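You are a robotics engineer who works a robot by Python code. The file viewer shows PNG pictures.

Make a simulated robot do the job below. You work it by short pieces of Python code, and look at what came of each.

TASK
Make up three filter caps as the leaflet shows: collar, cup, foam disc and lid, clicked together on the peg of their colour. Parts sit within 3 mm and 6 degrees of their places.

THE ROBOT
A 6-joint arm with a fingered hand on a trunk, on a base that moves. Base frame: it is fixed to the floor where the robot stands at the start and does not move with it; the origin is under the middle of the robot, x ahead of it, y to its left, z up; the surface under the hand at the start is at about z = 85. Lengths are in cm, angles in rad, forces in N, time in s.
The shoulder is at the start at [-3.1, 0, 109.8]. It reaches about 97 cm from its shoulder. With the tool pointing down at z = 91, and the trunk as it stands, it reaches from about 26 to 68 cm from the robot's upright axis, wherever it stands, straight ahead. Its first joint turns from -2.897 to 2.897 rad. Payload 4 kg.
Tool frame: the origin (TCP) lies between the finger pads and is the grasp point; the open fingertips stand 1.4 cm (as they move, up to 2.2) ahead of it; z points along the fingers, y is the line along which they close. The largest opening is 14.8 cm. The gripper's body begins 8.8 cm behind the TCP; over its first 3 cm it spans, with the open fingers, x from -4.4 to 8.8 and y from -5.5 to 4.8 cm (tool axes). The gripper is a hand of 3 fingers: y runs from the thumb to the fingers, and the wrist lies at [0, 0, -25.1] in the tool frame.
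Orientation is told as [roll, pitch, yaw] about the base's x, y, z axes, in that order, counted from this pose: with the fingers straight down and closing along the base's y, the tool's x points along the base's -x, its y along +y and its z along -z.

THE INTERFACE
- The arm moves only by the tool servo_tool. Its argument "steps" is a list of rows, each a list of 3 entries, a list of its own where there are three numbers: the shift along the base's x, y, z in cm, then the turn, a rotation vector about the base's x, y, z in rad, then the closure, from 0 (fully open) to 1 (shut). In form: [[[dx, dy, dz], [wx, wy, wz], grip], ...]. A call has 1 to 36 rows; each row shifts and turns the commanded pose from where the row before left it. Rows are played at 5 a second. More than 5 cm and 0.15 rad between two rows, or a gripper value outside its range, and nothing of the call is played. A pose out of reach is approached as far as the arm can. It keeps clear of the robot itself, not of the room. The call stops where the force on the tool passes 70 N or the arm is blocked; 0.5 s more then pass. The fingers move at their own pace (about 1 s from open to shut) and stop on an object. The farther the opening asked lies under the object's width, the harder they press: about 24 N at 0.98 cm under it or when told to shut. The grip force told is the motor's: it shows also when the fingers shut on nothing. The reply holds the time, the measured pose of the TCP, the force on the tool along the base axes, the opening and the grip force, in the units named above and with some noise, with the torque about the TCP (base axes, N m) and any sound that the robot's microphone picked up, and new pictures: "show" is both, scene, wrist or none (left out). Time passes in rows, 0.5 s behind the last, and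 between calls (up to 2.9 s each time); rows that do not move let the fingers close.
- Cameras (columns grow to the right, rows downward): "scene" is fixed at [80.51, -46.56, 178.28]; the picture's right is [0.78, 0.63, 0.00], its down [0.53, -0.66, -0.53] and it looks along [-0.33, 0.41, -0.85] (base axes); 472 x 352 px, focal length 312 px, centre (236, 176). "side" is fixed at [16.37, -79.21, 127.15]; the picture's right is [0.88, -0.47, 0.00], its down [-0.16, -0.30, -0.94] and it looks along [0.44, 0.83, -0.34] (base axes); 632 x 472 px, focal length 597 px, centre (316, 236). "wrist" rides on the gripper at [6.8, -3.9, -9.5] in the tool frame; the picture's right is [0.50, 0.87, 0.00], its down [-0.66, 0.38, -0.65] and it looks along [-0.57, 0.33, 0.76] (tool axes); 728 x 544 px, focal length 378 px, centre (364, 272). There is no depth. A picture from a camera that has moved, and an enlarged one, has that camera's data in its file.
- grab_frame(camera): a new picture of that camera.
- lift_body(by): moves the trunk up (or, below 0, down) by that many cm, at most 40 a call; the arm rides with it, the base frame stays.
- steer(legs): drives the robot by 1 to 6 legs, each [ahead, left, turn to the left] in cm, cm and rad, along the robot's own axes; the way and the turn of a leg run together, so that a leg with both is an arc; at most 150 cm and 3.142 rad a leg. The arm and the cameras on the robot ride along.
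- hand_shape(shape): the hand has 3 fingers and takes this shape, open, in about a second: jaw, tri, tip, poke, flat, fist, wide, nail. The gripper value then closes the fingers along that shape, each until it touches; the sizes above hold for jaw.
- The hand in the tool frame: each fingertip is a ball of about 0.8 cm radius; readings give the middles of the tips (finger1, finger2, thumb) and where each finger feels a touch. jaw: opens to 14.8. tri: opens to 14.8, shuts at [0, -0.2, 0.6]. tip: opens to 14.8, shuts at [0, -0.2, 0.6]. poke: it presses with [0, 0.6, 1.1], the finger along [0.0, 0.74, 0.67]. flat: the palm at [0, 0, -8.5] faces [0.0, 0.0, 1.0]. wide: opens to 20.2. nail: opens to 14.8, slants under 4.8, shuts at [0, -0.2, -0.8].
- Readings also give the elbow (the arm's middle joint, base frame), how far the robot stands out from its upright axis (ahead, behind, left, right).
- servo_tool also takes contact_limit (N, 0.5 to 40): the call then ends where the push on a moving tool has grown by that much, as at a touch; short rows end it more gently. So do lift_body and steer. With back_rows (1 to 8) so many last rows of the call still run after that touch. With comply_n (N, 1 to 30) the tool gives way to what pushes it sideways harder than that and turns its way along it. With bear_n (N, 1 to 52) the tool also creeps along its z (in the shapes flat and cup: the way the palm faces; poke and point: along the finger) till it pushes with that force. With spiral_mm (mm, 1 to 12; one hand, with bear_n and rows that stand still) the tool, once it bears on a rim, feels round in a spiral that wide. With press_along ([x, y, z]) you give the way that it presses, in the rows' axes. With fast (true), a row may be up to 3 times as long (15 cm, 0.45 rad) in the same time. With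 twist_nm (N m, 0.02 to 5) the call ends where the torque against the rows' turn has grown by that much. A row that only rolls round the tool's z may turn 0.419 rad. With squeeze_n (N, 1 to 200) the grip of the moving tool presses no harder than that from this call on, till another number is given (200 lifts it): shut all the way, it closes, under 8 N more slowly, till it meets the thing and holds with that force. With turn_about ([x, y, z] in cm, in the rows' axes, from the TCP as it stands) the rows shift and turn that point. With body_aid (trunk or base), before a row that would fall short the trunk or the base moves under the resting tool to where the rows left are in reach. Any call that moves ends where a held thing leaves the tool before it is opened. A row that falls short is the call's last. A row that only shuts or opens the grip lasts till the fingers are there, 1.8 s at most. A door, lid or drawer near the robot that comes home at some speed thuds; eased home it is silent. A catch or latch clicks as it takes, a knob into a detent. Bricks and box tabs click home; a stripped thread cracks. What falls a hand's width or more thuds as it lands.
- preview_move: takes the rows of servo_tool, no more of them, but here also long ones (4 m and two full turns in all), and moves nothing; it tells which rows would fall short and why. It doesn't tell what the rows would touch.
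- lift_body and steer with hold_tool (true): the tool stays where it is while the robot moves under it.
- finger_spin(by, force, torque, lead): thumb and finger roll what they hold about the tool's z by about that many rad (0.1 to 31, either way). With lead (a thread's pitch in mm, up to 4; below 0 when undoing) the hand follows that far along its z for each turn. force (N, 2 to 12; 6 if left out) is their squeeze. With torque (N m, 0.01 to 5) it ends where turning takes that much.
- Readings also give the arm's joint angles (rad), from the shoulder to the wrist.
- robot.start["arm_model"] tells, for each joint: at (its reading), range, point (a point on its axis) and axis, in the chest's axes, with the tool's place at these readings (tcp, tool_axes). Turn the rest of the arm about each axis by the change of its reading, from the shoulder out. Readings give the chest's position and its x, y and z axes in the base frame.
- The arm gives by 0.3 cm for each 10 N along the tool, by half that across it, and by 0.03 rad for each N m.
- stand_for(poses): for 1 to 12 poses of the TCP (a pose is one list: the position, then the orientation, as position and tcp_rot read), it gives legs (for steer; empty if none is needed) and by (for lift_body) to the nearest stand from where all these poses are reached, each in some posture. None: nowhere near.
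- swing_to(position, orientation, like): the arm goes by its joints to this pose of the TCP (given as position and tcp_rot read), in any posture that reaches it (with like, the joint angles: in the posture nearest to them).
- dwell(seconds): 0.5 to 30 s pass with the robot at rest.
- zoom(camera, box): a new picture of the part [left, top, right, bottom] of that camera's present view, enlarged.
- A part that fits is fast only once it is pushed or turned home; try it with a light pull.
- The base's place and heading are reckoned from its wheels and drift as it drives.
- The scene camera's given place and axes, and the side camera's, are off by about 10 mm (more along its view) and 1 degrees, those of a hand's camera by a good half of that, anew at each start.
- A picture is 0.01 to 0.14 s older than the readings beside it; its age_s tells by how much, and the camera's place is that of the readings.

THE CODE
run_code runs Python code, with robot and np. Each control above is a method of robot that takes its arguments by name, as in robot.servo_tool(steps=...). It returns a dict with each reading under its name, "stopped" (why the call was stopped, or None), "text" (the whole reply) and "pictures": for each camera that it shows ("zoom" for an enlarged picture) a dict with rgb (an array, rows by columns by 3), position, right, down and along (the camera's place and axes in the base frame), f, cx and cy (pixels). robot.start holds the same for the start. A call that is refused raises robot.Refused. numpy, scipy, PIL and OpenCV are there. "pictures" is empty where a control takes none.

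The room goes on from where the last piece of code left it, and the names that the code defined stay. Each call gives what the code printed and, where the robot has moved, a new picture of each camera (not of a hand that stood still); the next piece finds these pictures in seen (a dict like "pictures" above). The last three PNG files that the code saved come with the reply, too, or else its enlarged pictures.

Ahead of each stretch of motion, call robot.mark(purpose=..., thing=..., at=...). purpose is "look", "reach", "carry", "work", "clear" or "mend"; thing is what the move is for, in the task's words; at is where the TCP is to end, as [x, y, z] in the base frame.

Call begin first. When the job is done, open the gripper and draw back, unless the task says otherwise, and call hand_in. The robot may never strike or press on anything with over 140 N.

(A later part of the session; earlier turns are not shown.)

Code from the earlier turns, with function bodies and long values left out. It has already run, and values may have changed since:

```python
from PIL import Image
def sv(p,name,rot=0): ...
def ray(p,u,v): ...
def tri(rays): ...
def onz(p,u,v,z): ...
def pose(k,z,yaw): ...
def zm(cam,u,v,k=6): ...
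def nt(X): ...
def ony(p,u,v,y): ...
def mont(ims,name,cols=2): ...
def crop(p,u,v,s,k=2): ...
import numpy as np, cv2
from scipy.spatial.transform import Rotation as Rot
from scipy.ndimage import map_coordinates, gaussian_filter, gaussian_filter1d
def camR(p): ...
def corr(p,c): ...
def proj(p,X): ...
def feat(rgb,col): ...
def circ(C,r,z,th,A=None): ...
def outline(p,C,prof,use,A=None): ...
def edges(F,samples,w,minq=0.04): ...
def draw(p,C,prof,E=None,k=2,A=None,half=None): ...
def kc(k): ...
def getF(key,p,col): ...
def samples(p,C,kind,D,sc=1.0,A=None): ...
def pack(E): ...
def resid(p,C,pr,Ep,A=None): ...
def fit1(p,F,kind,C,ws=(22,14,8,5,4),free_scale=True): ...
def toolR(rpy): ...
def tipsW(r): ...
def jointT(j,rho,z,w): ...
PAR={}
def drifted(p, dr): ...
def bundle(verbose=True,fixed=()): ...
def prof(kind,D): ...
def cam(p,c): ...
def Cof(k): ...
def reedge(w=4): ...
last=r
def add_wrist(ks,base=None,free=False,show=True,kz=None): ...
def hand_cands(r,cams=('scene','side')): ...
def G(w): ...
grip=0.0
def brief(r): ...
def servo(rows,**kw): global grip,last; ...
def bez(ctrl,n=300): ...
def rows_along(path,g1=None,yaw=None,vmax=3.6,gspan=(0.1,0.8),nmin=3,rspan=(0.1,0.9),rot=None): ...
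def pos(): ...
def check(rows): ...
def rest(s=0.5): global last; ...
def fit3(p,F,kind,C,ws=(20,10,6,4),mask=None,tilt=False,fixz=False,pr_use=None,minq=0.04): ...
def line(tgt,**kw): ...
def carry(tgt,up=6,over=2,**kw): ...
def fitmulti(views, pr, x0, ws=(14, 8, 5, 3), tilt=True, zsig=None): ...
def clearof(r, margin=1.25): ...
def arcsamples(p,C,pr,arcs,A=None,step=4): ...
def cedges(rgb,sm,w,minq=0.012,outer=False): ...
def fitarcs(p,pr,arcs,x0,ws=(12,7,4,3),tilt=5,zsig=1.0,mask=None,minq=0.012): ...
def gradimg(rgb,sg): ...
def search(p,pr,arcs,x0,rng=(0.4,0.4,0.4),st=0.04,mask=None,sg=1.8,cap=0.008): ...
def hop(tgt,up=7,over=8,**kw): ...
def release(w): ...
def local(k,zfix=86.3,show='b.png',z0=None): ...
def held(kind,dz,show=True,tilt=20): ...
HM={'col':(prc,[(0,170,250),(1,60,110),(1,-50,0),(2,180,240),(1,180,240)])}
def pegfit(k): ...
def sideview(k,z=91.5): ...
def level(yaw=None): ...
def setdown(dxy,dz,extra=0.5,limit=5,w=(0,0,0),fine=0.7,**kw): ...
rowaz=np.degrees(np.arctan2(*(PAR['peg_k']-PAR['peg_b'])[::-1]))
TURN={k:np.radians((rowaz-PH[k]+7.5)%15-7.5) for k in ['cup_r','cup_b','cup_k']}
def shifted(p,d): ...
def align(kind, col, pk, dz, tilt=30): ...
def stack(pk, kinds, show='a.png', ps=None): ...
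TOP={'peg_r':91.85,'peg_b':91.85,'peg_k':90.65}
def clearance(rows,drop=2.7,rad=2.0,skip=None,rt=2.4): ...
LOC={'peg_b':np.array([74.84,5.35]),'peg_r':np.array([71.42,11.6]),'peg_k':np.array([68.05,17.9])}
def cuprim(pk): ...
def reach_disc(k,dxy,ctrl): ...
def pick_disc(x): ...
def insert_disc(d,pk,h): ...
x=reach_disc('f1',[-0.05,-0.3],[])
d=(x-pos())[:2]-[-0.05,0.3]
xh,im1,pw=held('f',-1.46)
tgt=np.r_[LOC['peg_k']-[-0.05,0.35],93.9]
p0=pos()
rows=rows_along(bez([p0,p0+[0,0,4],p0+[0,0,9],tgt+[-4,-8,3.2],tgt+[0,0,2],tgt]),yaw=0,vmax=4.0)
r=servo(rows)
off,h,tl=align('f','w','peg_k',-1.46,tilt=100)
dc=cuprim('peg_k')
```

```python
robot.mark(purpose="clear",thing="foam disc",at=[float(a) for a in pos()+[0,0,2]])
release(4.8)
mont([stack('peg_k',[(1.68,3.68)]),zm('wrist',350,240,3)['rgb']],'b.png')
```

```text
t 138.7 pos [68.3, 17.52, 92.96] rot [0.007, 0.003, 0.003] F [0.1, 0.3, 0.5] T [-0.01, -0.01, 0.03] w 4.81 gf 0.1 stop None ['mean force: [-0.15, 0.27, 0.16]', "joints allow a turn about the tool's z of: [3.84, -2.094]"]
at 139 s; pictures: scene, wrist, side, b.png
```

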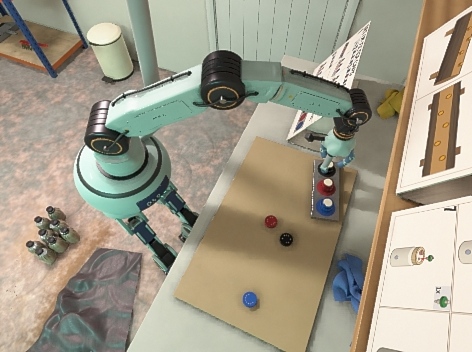

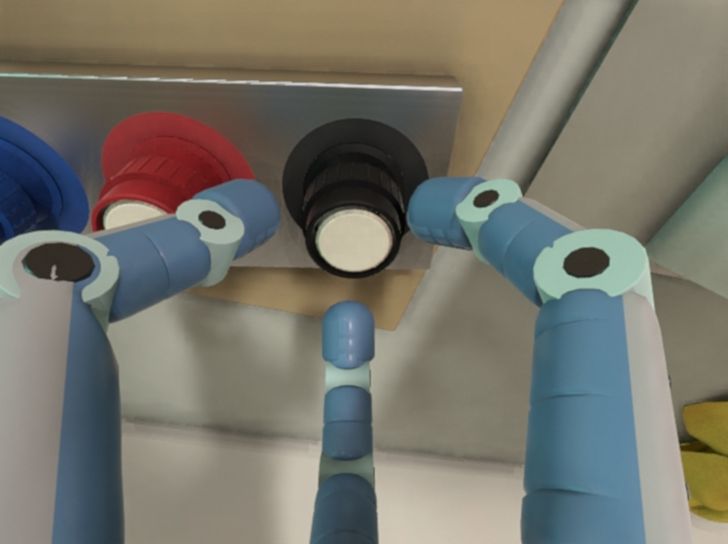

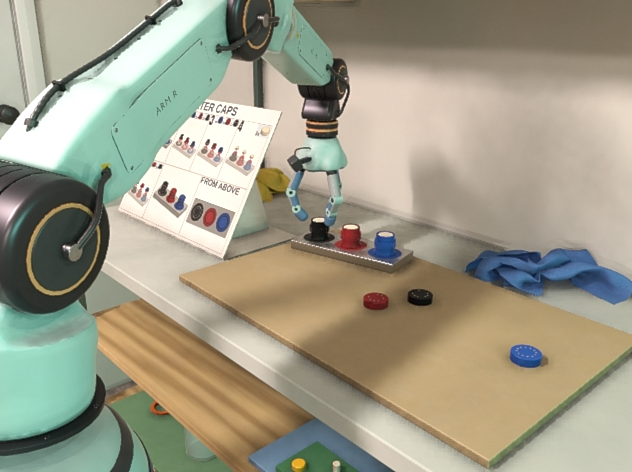

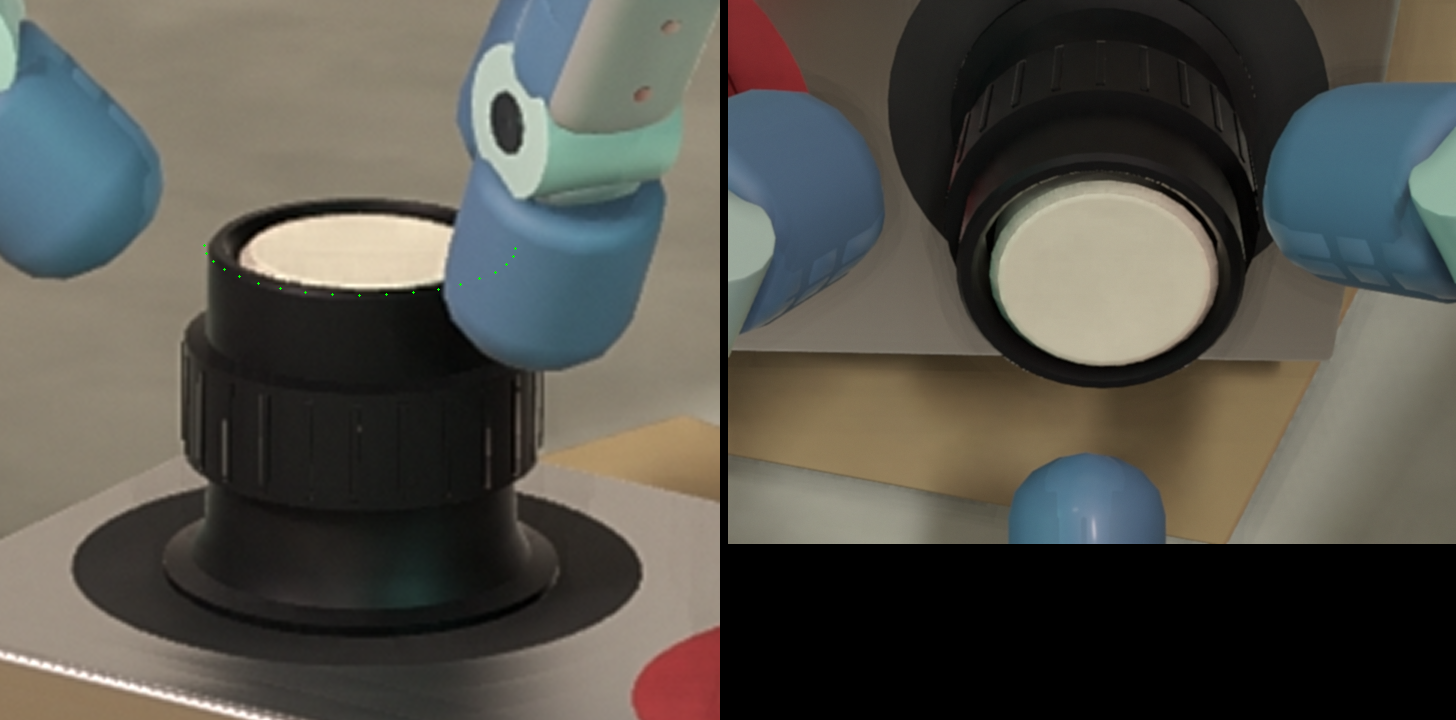

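```python
def reach_lid(k,dxy,name):
    tgt=np.r_[PAR[k]+dxy,88.45];p0=pos()
    rows=rows_along(bez([p0,p0+[0,0,3.5],p0+[0,0,6],tgt+[0,0,8],tgt+[0,0,4],tgt]),yaw=-TURN[k],vmax=3.7,rspan=(0.2,0.8),g1=G(5.9),gspan=(0.25,0.55))
    check(rows);clearance(rows,rad=0,rt=3.3)
    robot.mark(purpose="reach",thing=name,at=[float(tgt[0]),float(tgt[1]),87.7])
    servo(rows);return local(k)
print(TURN)
x=reach_lid('lid_r',[-0.02,-0.3],"red lid")
```

```text
{'cup_r': np.float64(0.06864271392287873), 'cup_b': np.float64(-0.10033393972980882), 'cup_k': np.float64(0.022085667945647307), 'lid_r': np.float64(-0.2614961328362928), 'lid_b': np.float64(0.13311635238839745), 'lid_k': np.float64(-0.08585684114759178)}
every row is in reach
clearance {'peg_r': 1.27, 'peg_b': 4.69, 'peg_k': 0.15} max z 96.7
t 141.9 pos [63.79, -9.15, 88.27] rot [-0.006, 0.002, 0.263] F [0.4, -0.4, -0.4] T [0.0, -0.02, 0.03] w 5.9 gf 0.0 stop None ["joints allow a turn about the tool's z of: [4.363, -1.396]"]
lid_r at [63.84 -8.86 86.14] vs map [-0.   -0.03  0.08] from TCP [ 0.05  0.29 -2.13] 72 0.35
at 142 s; pictures: scene, wrist, side, b.png
```

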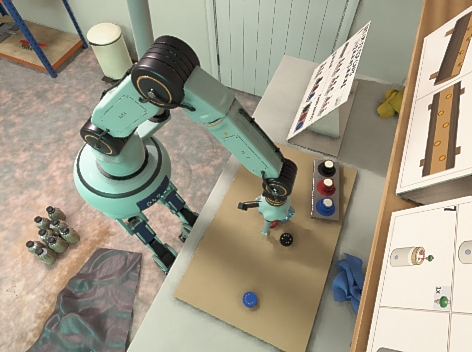

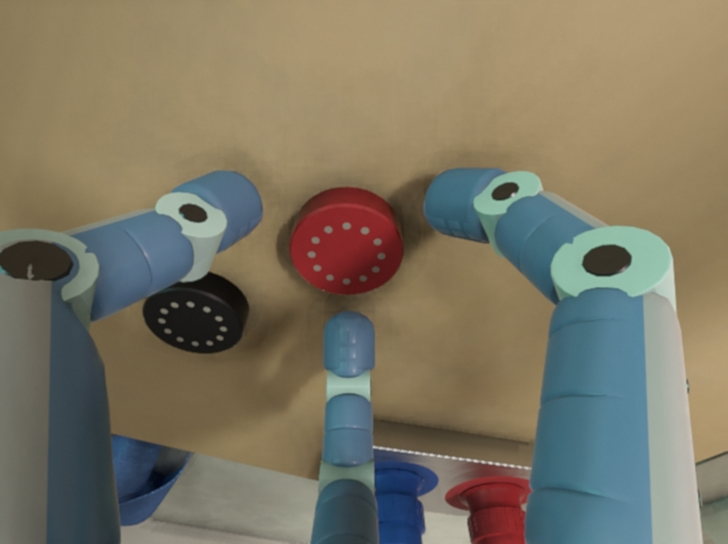

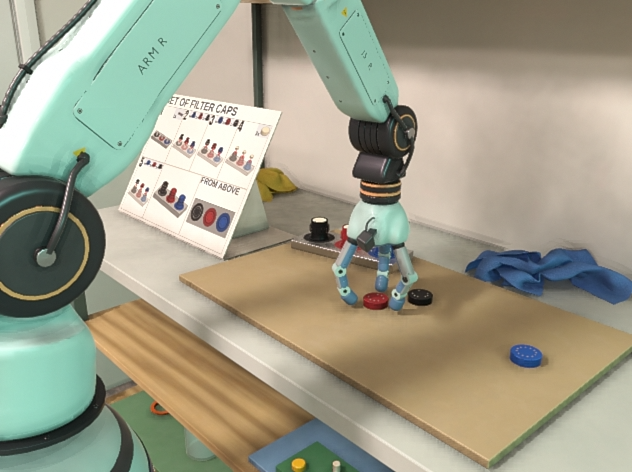

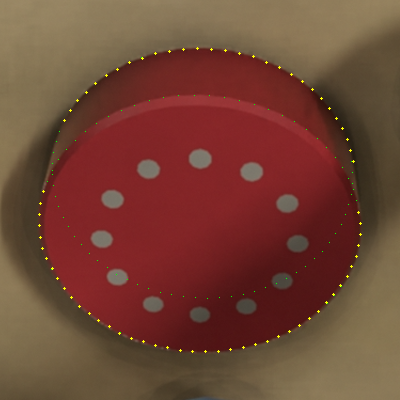

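```python
HM['lid']=([(1.985,0.0),(1.985,1.09),(1.9,1.17)],[(0,175,245),(1,50,112),(1,-52,10),(1,178,242),(2,178,242)])
def pick_lid(x):
    yw=last['tcp_rot'][2];d=(x-pos())[:2]-Rot.from_euler('z',yw).apply([0,0.27,0])[:2]
    rows=[(np.r_[d,-max(0.1,pos()[2]-88.0)],level(),grip)]+[([0,0,-0.12],[0,0,0],grip)]*7
    r=servo(rows,contact_limit=2)
    assert r['stopped'] and 87.3<pos()[2]<88.0
    r=servo([([0,0,0],[0,0,0],1.0)],squeeze_n=8);print(r['fingertips'])
    xh,im1,pw=held('lid',-1.5);mont([im1,pw['rgb']],'c.png')
    assert 3.2<r['grip_width']<4.2 and np.linalg.norm((xh[:3]-pos())-[0,0.3,-1.5])<0.5
    return Rot.from_euler('z',-yw).apply(xh[:3]-pos())
inh=pick_lid(x);print(inh)
tgt=np.r_[LOC['peg_r']+[0.05,0]-inh[:2],94.0]
p0=pos()
rows=rows_along(bez([p0,p0+[0,0,4],p0+[0,0,9],tgt+[-4,-3,3],tgt+[0,0,2],tgt]),yaw=0,vmax=3.2,rspan=(0.2,0.8));check(rows);clearance(rows,drop=1.6,rad=2.0,skip='peg_r',rt=2.6)
```

```text
t 143.7 pos [63.95, -9.03, 87.66] rot [-0.002, -0.008, 0.262] F [-0.5, 0.2, 0.2] T [0.01, -0.02, 0.02] w 5.89 gf 0.0 stop stopped in row 6: the force on the tool changed by as much as was asked; the commanded pose now lies on the row's line, as far along as the tool got ["joints allow a turn about the tool's z of: [4.363, -1.396]", "stopped in row 6: the force on the tool changed by as much as was asked; the commanded pose now lies on the row's line, as far along as the tool got"]
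t 145.2 pos [63.95, -9.04, 87.65] rot [-0.002, -0.008, 0.262] F [0.1, -0.7, 0.6] T [0.0, 0.0, 0.03] w 3.52 gf 7.4 stop None ['mean force: [-0.13, 0.0, 0.65]', 'touch: [[1.8, 1.21, 0.46], [-1.61, 0.89, 0.6], [0.05, -1.88, 0.59]]', "joints allow a turn about the tool's z of: [4.363, -1.396]"]
[[2.29, 1.29, 0.57], [-2.15, 1.31, 0.58], [-0.02, -2.53, 0.6]]
held [63.6  -8.98 86.4 ] tilt [-0.006  0.001] from TCP [-0.35  0.06 -1.25] n 70 res 0.26 score 0.99
[-0.32483411  0.15061    -1.25466496]
every row is in reach
clearance {'peg_r': 0.72, 'peg_b': 2.26, 'peg_k': 3.08} max z 95.9
at 145 s; pictures: scene, wrist, side, c.png
```

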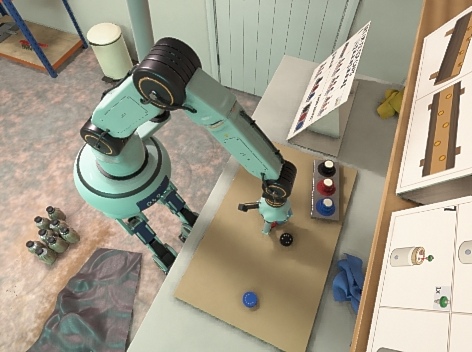

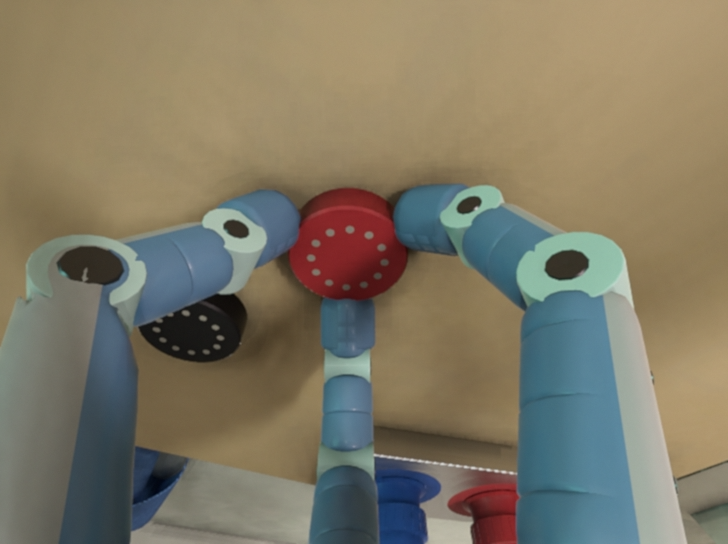

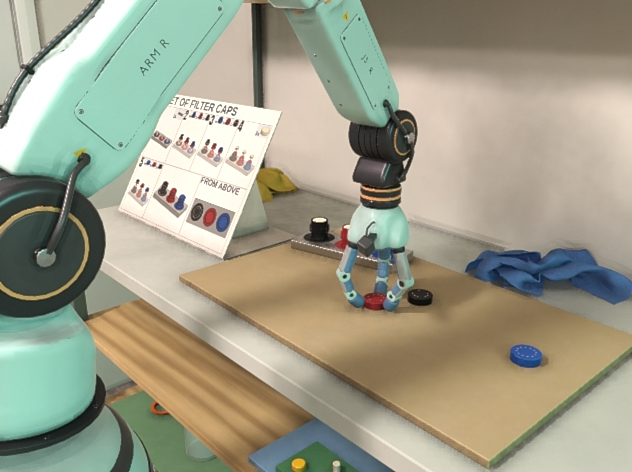

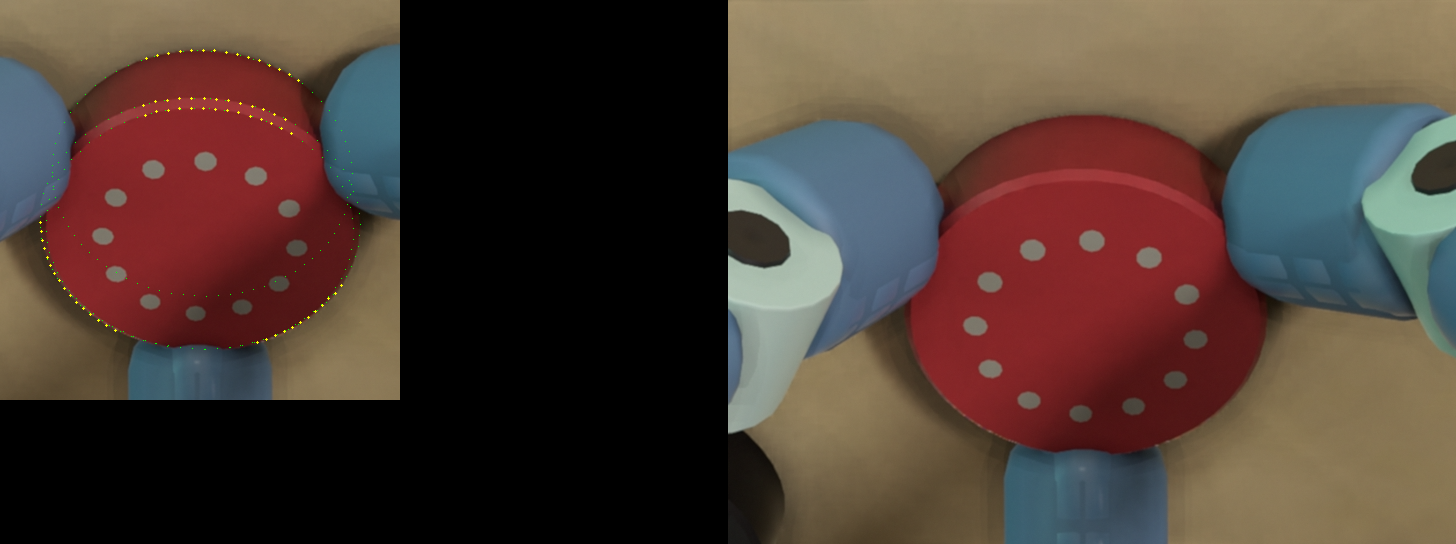

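```python
HM['lid']=([(2.02,0.0),(2.02,1.11),(1.935,1.19)],HM['lid'][1])
def dotphase(p,x):
    th=np.linspace(0,2*np.pi,720,endpoint=False);best=None;A=Rot.from_rotvec([x[3],x[4],0]).as_matrix()
    for r_ in np.arange(1.1,1.35,0.03):
        uv=proj(p,circ(x[:3],r_,1.19,th,A))-0.5
        v=map_coordinates(p['rgb'][...,1].astype(float),[uv[:,1],uv[:,0]],order=1);c=(v*np.exp(1j*12*th)).mean()
        if best is None or abs(c)>abs(best): best=c
    return np.degrees(np.angle(best))/12
def carry_lid(pk,name,ctrl):
    xh,im1,pw=held('lid',-1.5);yw=last['tcp_rot'][2]
    need=np.radians(rowaz-dotphase(pw,xh));yaw=((yw+need)+np.pi/12)%(np.pi/6)-np.pi/12
    inh=Rot.from_euler('z',yaw-yw).apply(xh[:3]-pos());print('yaw',yaw,'in hand',inh.round(2))
    tgt=np.r_[LOC[pk]+[0.05,0]-inh[:2],94.05];p0=pos()
    rows=rows_along(bez([p0,p0+[0,0,4],p0+[0,0,9],tgt+ctrl,tgt+[0,0,2],tgt]),yaw=yaw,vmax=3.4,rspan=(0.2,0.8));check(rows);clearance(rows,drop=1.6,rad=2.0,skip=pk,rt=2.6)
    robot.mark(purpose="carry",thing=name,at=[float(tgt[0]),float(tgt[1]),92.3])
    servo(rows);rest()
carry_lid('peg_r',"red lid",[-4,-3,3])
off,h,tl=align('lid','r','peg_r',-1.5)
dc=cuprim('peg_r');print('move',(off+dc).round(2))
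```

```text
held [63.7  -8.89 86.2 ] tilt [-0.006  0.001] from TCP [-0.25  0.15 -1.45] n 70 res 0.23 score 0.99
yaw 0.05037220257755343 in hand [-0.21  0.2  -1.45]
every row is in reach
clearance {'peg_r': 0.78, 'peg_b': 2.32, 'peg_k': 3.12} max z 96.0
t 148.0 pos [71.64, 11.3, 94.05] rot [-0.002, 0.001, 0.052] F [0.2, -0.4, 0.2] T [-0.02, -0.01, 0.02] w 3.57 gf 8.0 stop None ['touch: [[1.81, 1.08, 0.46], [-1.71, 0.74, 0.62], [0.17, -1.91, 0.48]]', "joints allow a turn about the tool's z of: [4.014, -1.92]"]
t 148.5 pos [71.64, 11.29, 94.07] rot [0.0, 0.001, 0.052] F [-0.4, 0.6, -0.5] T [-0.01, 0.01, 0.02] w 3.57 gf 7.9 stop None ['mean force: [0.5, -0.09, -0.44]', 'touch: [[1.85, 1.11, 0.52], [-1.71, 0.8, 0.64], [0.07, -1.87, 0.54]]']
[[2.24, 1.3, 0.56], [-2.15, 1.31, 0.58], [-0.02, -2.53, 0.6]]
held [71.4  11.56 92.53] tilt [0.01  0.021] from TCP [-0.24  0.27 -1.54] n 78 res 0.26 score 0.96
peg_r [71.4  11.62 86.24] vs map [-0.13 -0.15  0.19] 35 0.1
side anchor [0.02 0.01 0.  ]
wrist only: offset [-0.    0.07] height over block 4.45
joint: offset [0.09 0.07] height over block 4.61 tilt [0.039 0.024] side edges 29
peg_r [71.4  11.62 86.24] vs map [-0.13 -0.15  0.18] 35 0.11
cup from peg axis [-0.06 -0.03] bottom over block 1.36
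move [0.03 0.03]
at 149 s; pictures: scene, wrist, side, a.png, b.png, c.png
```

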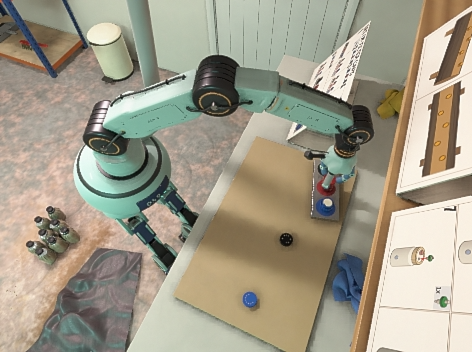

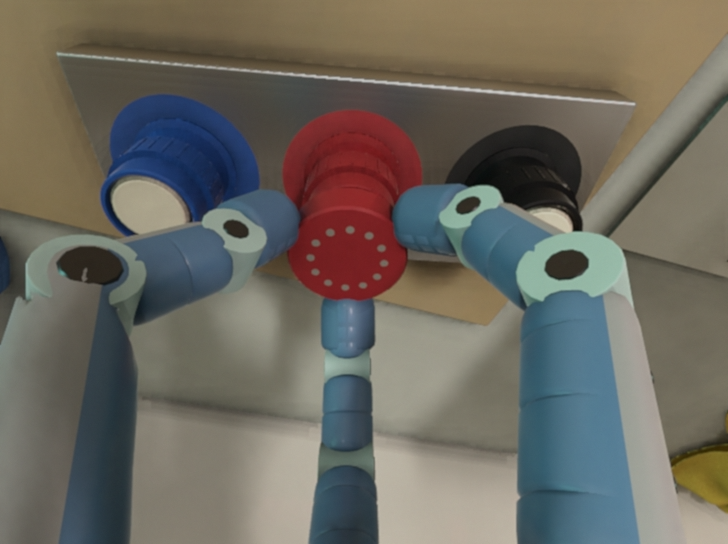

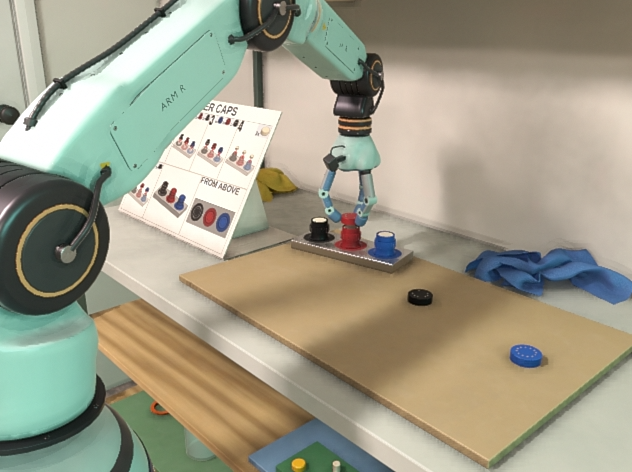

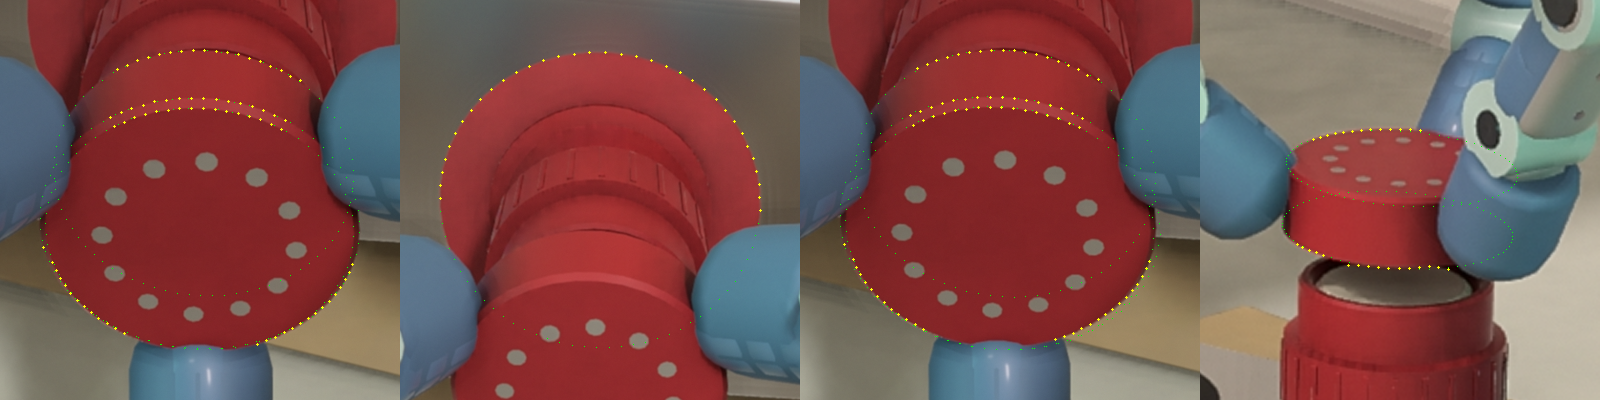

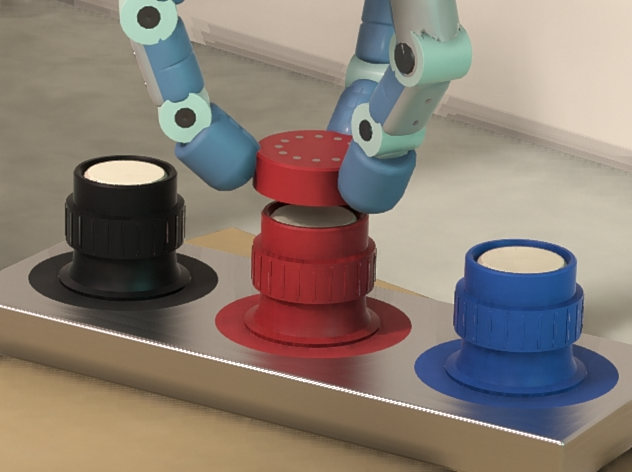

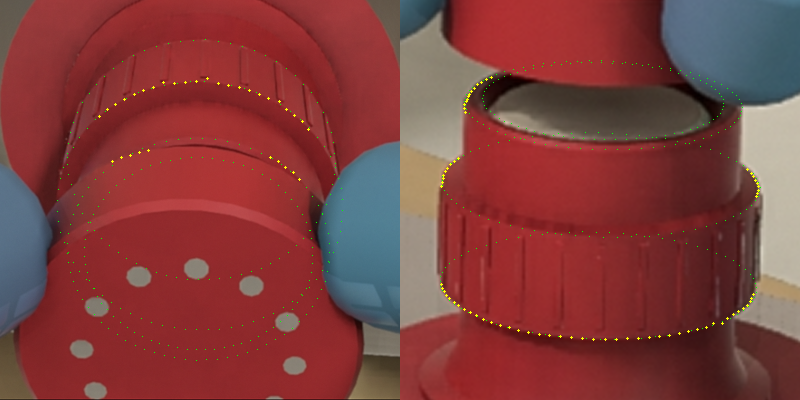

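```python
z0=pos()[2]
r=setdown([0.0,0.05],h-2.7,extra=0.5,limit=11,w=(-0.022,-0.02,0),fine=1.4,turn_about=[-0.2,0.27,-1.45])
print('went',z0-pos()[2],'expected',h-2.7);print(r['fingertips'])
im1=stack('peg_r',[(2.14,0),(1.93,1.36),(2.0,2.7)]);mont([im1,zm('wrist',350,240,3)['rgb']],'a.png')
```

```text
t 151.1 pos [71.55, 11.39, 92.2] rot [-0.018, -0.014, 0.055] F [0.4, 0.0, 8.4] T [0.0, 0.03, -0.02] w 3.64 gf 8.0 stop None ['touch: [[1.67, 1.07, 0.45], [-1.69, 0.79, 0.5], [0.04, -1.86, 0.47]]', "joints allow a turn about the tool's z of: [4.014, -1.92]"]
went 1.8699999999999903 expected 1.912956566670288
[[2.13, 1.31, 0.49], [-2.09, 1.2, 0.49], [-0.03, -2.53, 0.48]]
at 151 s; pictures: scene, wrist, side, a.png
```

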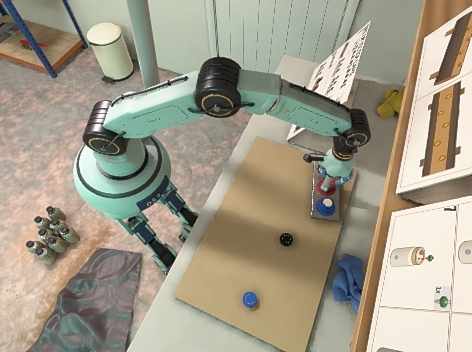

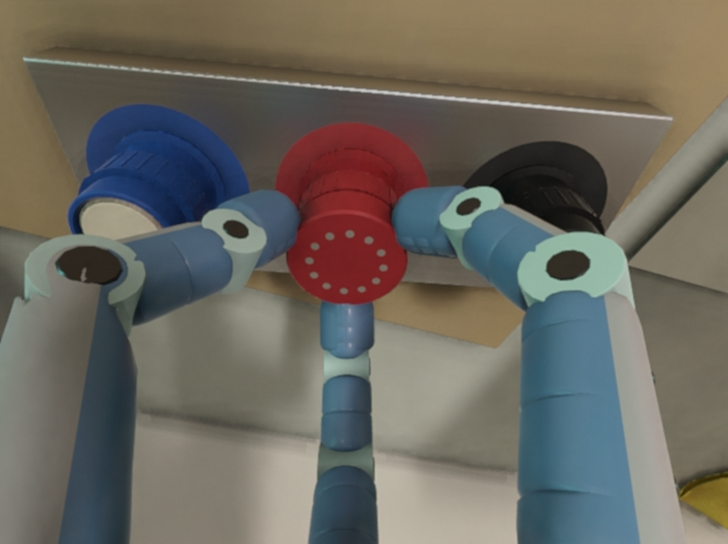

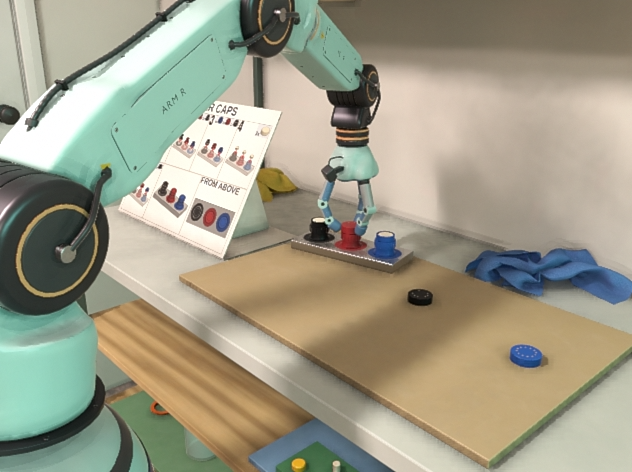

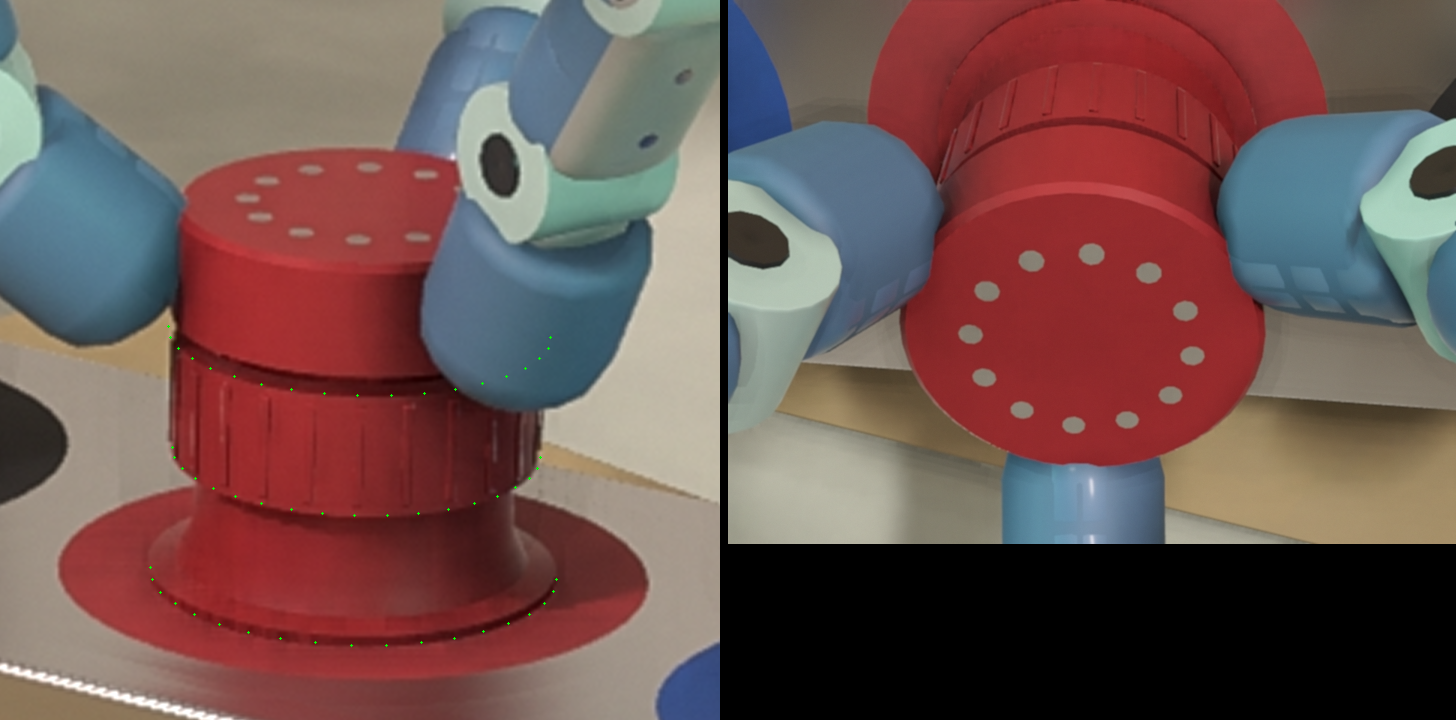

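```python
robot.mark(purpose="work",thing="red lid",at=[float(a) for a in pos()-[0,0,0.25]])
z1=pos()[2]
r=servo([([0,0,0],[0,0,0],1.0)]*2+[([0,0,-0.1],[0,0,0],1.0)]*7,contact_limit=16,squeeze_n=20)
print('went',z1-pos()[2]);print(r['fingertips'])
im2=stack('peg_r',[(2.14,0),(1.93,1.36),(2.0,2.7)]);mont([im2,zm('wrist',350,240,3)['rgb']],'a.png')
```

```text
t 153.3 pos [71.55, 11.41, 91.92] rot [-0.016, -0.016, 0.055] F [0.2, 0.3, 18.2] T [0.02, 0.01, 0.01] w 3.7 gf 20.2 stop None ['touch: [[1.87, 1.11, 0.42], [-1.59, 0.9, 0.48], [0.09, -1.91, 0.5]]', "joints allow a turn about the tool's z of: [4.014, -1.92]", 'heard: snap']
went 0.28000000000000114
[[2.21, 1.24, 0.36], [-2.03, 1.14, 0.47], [-0.01, -2.33, 0.47]]
at 153 s; pictures: scene, wrist, side, a.png
```

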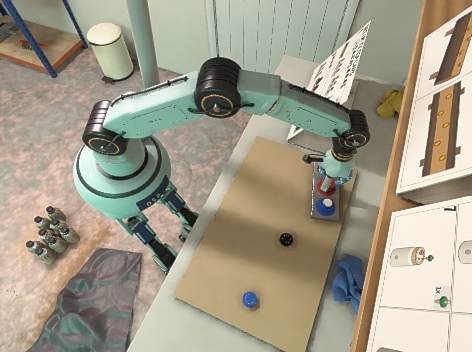

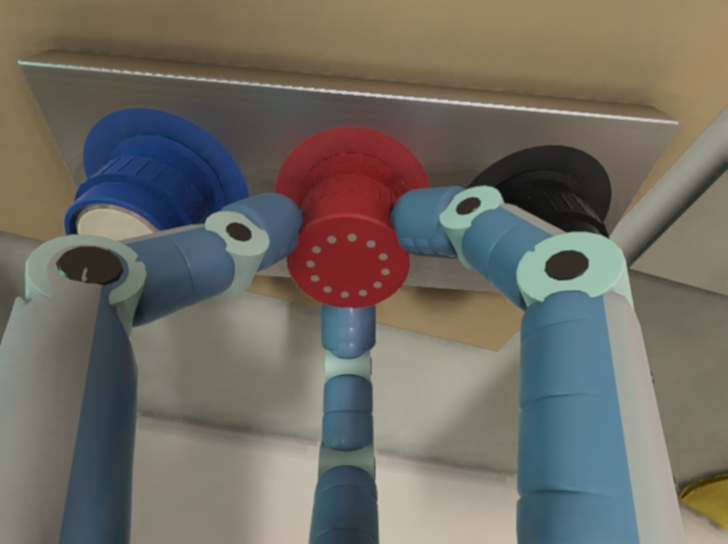

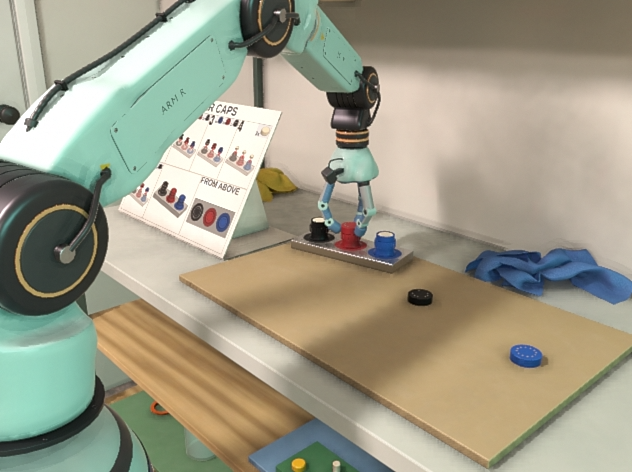

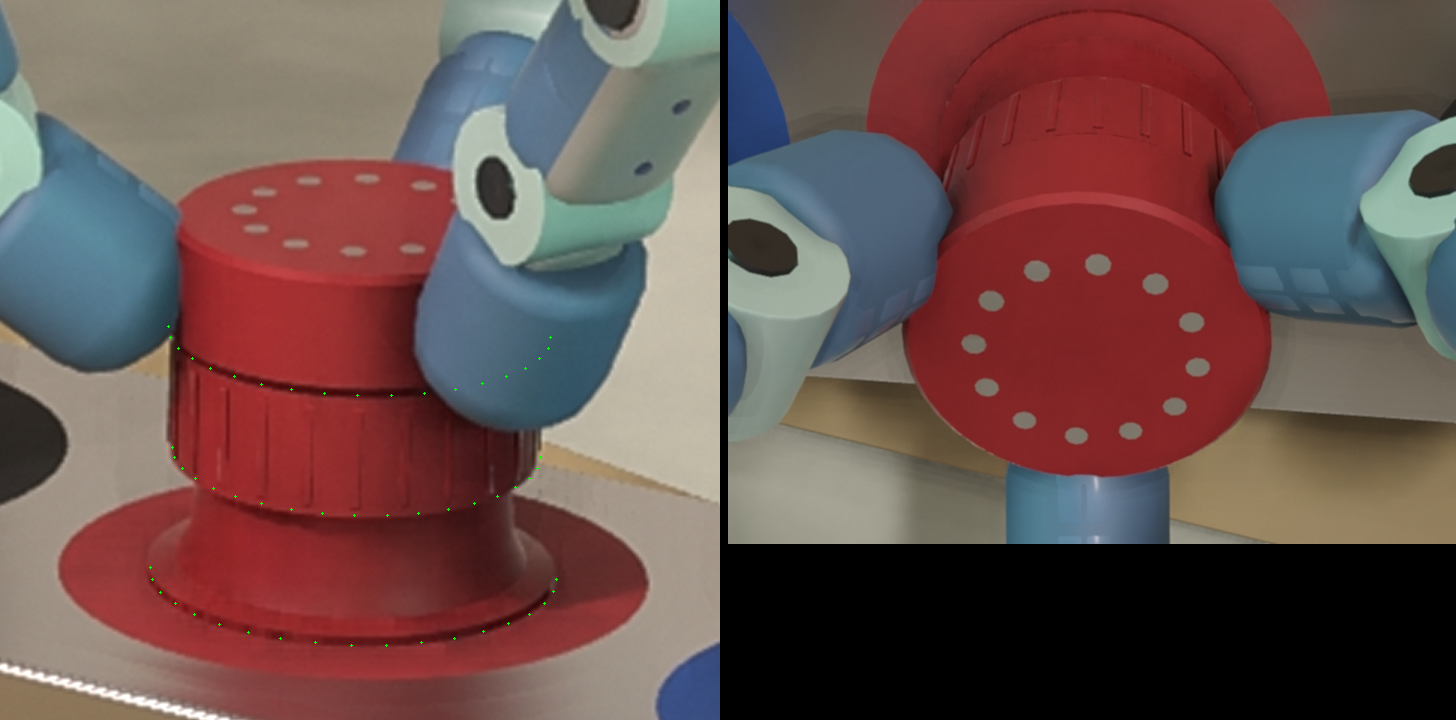

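```python
zs=pos()[2]
r=servo([([0,0,0.3],[0,0,0],1.0)]*4,contact_limit=26)
im3=stack('peg_r',[(2.14,0),(1.93,1.36),(2.0,2.76)]);print(pos()[2]-zs)
mont([im2,im3],'a.png')
```

```text
t 154.5 pos [71.58, 11.38, 92.33] rot [-0.018, -0.011, 0.054] F [-0.6, -0.8, -1.0] T [0.01, -0.03, -0.04] w 3.67 gf 20.1 stop None ['touch: [[1.82, 1.1, 0.46], [-1.6, 0.96, 0.45], [0.11, -1.88, 0.52]]', "joints allow a turn about the tool's z of: [4.014, -1.92]"]
0.4099999999999966
at 155 s; pictures: scene, wrist, side, a.png
```

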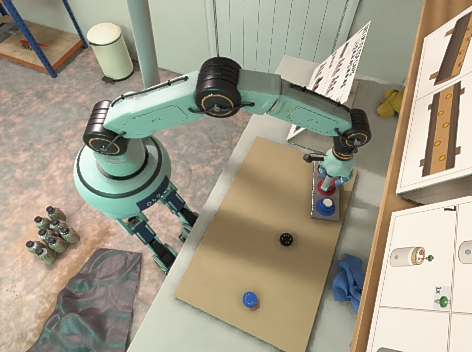

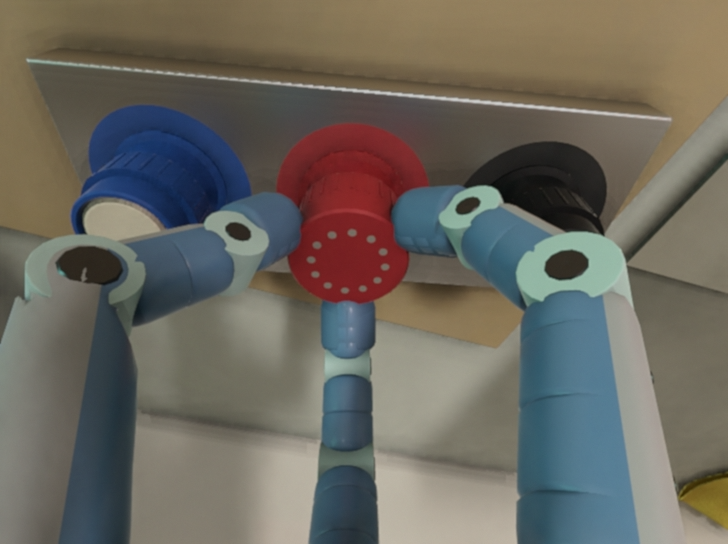

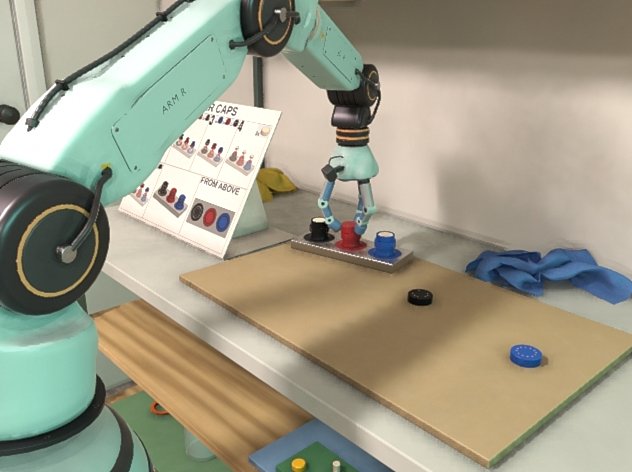

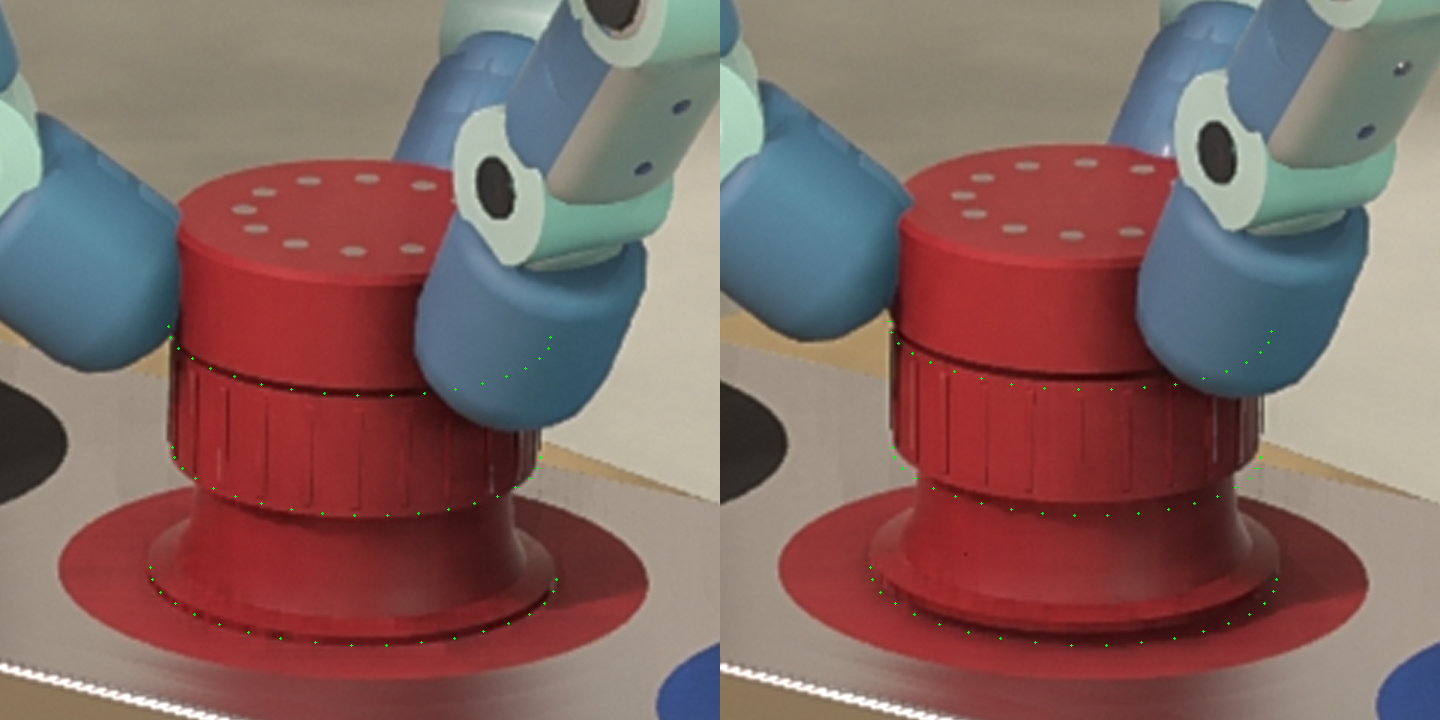

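```python
r=servo([([0,0,-0.15],[0,0,0],1.0)]*2,contact_limit=4)
robot.mark(purpose="clear",thing="red lid",at=[float(a) for a in pos()+[0,0,3]])
release(5.5)
TOP['peg_r']=92.1
x=reach_lid('lid_k',[-0.08,-0.25],"black lid")
Image.fromarray(stack('peg_r',[(2.14,0),(1.93,1.36),(2.0,2.76)])).save('a.png')
```

```text
t 155.8 pos [71.57, 11.4, 92.13] rot [-0.018, -0.011, 0.054] F [-0.3, 0.1, 0.8] T [-0.01, 0.03, -0.04] w 3.67 gf 20.0 stop stopped in row 2: the force on the tool changed by as much as was asked; the commanded pose now lies on the row's line, as far along as the tool got ['touch: [[1.82, 1.14, 0.52], [-1.52, 0.88, 0.5], [0.03, -1.86, 0.46]]', "joints allow a turn about the tool's z of: [4.014, -1.92]", "stopped in row 2: the force on the tool changed by as much as was asked; the commanded pose now lies on the row's line, as far along as the tool got"]
t 156.8 pos [71.56, 11.39, 92.09] rot [-0.018, -0.011, 0.054] F [0.6, 0.0, -0.2] T [0.01, 0.0, 0.02] w 5.7 gf 0.1 stop None ['mean force: [0.04, 0.02, 0.73]', "joints allow a turn about the tool's z of: [4.014, -1.92]"]
every row is in reach
clearance {'peg_r': 0.24, 'peg_b': 0.96, 'peg_k': 1.66} max z 96.0
t 159.5 pos [70.79, -11.01, 88.16] rot [-0.003, -0.006, 0.078] F [-0.4, -0.8, -0.6] T [0.0, -0.03, -0.02] w 5.96 gf 0.1 stop None ["joints allow a turn about the tool's z of: [4.363, -1.571]"]
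lid_k at [ 70.7  -10.84  86.18] vs map [-0.17 -0.    0.12] from TCP [-0.09  0.17 -1.98] 66 0.37
at 160 s; pictures: scene, wrist, side, b.png, a.png
```

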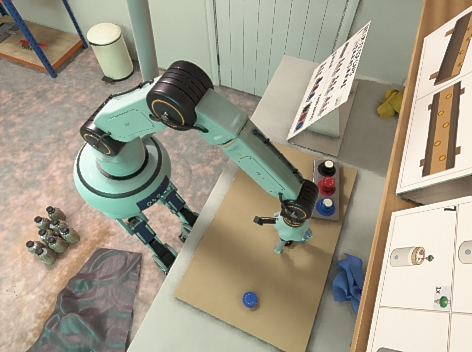

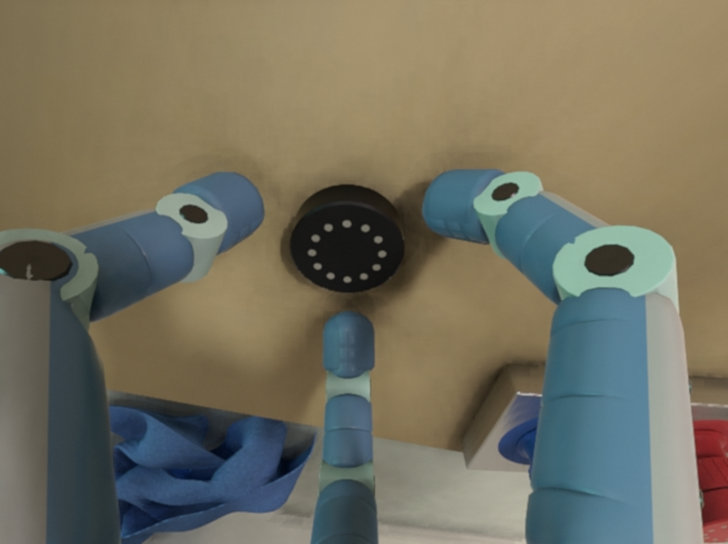

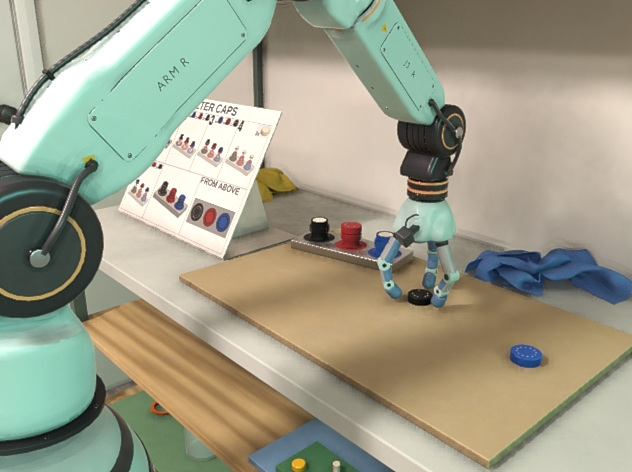

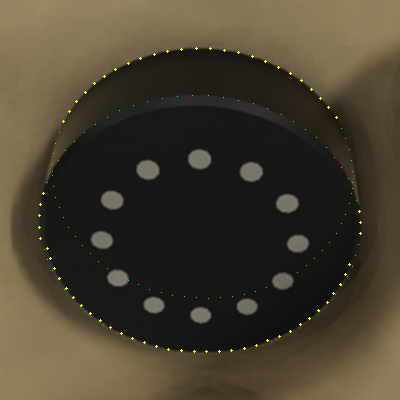

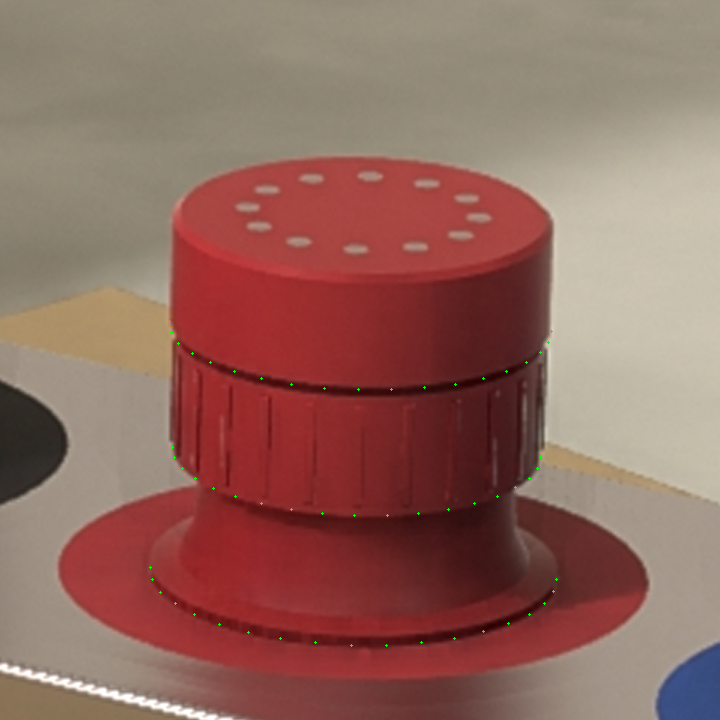

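```python
inh=pick_lid(x)
carry_lid('peg_k',"black lid",[-4,-5,3.2])
off,h,tl=align('lid','k','peg_k',-1.5)
dc=cuprim('peg_k');print('move',(off+dc).round(2))
```

```text
t 161.7 pos [70.83, -11.18, 87.73] rot [0.003, -0.001, 0.088] F [0.3, 0.4, 1.4] T [0.02, 0.06, -0.01] w 5.94 gf 0.0 stop stopped in row 8: the force on the tool changed by as much as was asked; the commanded pose now lies on the row's line, as far along as the tool got ['touch: [[3.17, 1.82, 1.46], -, -]', "joints allow a turn about the tool's z of: [4.363, -1.571]", "stopped in row 8: the force on the tool changed by as much as was asked; the commanded pose now lies on the row's line, as far along as the tool got"]
t 163.3 pos [70.84, -11.19, 87.68] rot [0.003, -0.001, 0.088] F [-0.2, -0.3, 0.3] T [-0.01, 0.01, -0.02] w 3.7 gf 7.7 stop None ['mean force: [-0.43, 0.19, 1.58]', 'touch: [[1.73, 1.12, 0.51], [-1.69, 0.77, 0.52], [0.05, -1.96, 0.58]]', "joints allow a turn about the tool's z of: [4.363, -1.571]"]
[[2.17, 1.22, 0.51], [-2.12, 1.23, 0.51], [-0.01, -2.49, 0.47]]
held [ 70.68 -10.83  86.04] tilt [0.011 0.011] from TCP [-0.16  0.36 -1.64] n 72 res 0.28 score 0.99
held [ 70.68 -10.83  86.04] tilt [0.011 0.011] from TCP [-0.16  0.36 -1.64] n 72 res 0.29 score 0.99
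yaw 0.06205878983408136 in hand [-0.15  0.36 -1.64]
every row is in reach
clearance {'peg_r': 2.05, 'peg_b': 3.43, 'peg_k': 0.77} max z 96.1
t 166.8 pos [68.2, 17.55, 94.05] rot [-0.002, 0.008, 0.059] F [0.1, 0.0, 0.1] T [0.02, -0.01, -0.04] w 3.67 gf 8.0 stop None ['touch: [[1.68, 1.04, 0.54], [-1.72, 0.8, 0.54], [0.06, -1.88, 0.49]]', "joints allow a turn about the tool's z of: [3.84, -2.094]"]
t 167.3 pos [68.2, 17.57, 94.03] rot [-0.002, 0.008, 0.059] F [-0.7, 0.1, -0.7] T [-0.03, 0.0, 0.04] w 3.65 gf 8.9 stop None ['mean force: [-0.36, -0.15, -0.32]', 'touch: [[1.68, 1.07, 0.46], [-1.67, 0.81, 0.52], [0.11, -1.94, 0.54]]']
[[2.19, 1.3, 0.44], [-2.17, 1.22, 0.5], [-0.01, -2.49, 0.47]]
held [68.08 17.78 92.37] tilt [-0.006  0.025] from TCP [-0.12  0.21 -1.66] n 80 res 0.35 score 0.91
peg_k [68.   18.01 86.11] vs map [-0.12 -0.17  0.06] 35 0.1
side anchor [ 0.02  0.   -0.  ]
wrist only: offset [-0.08  0.23] height over block 4.42
joint: offset [0.01 0.23] height over block 4.57 tilt [0.017 0.028] side edges 30
peg_k [68.   18.01 86.11] vs map [-0.12 -0.17  0.06] 35 0.1
cup from peg axis [-0.  -0.1] bottom over block 1.37
move [0.01 0.14]
at 167 s; pictures: scene, wrist, side, a.png, b.png, c.png
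```

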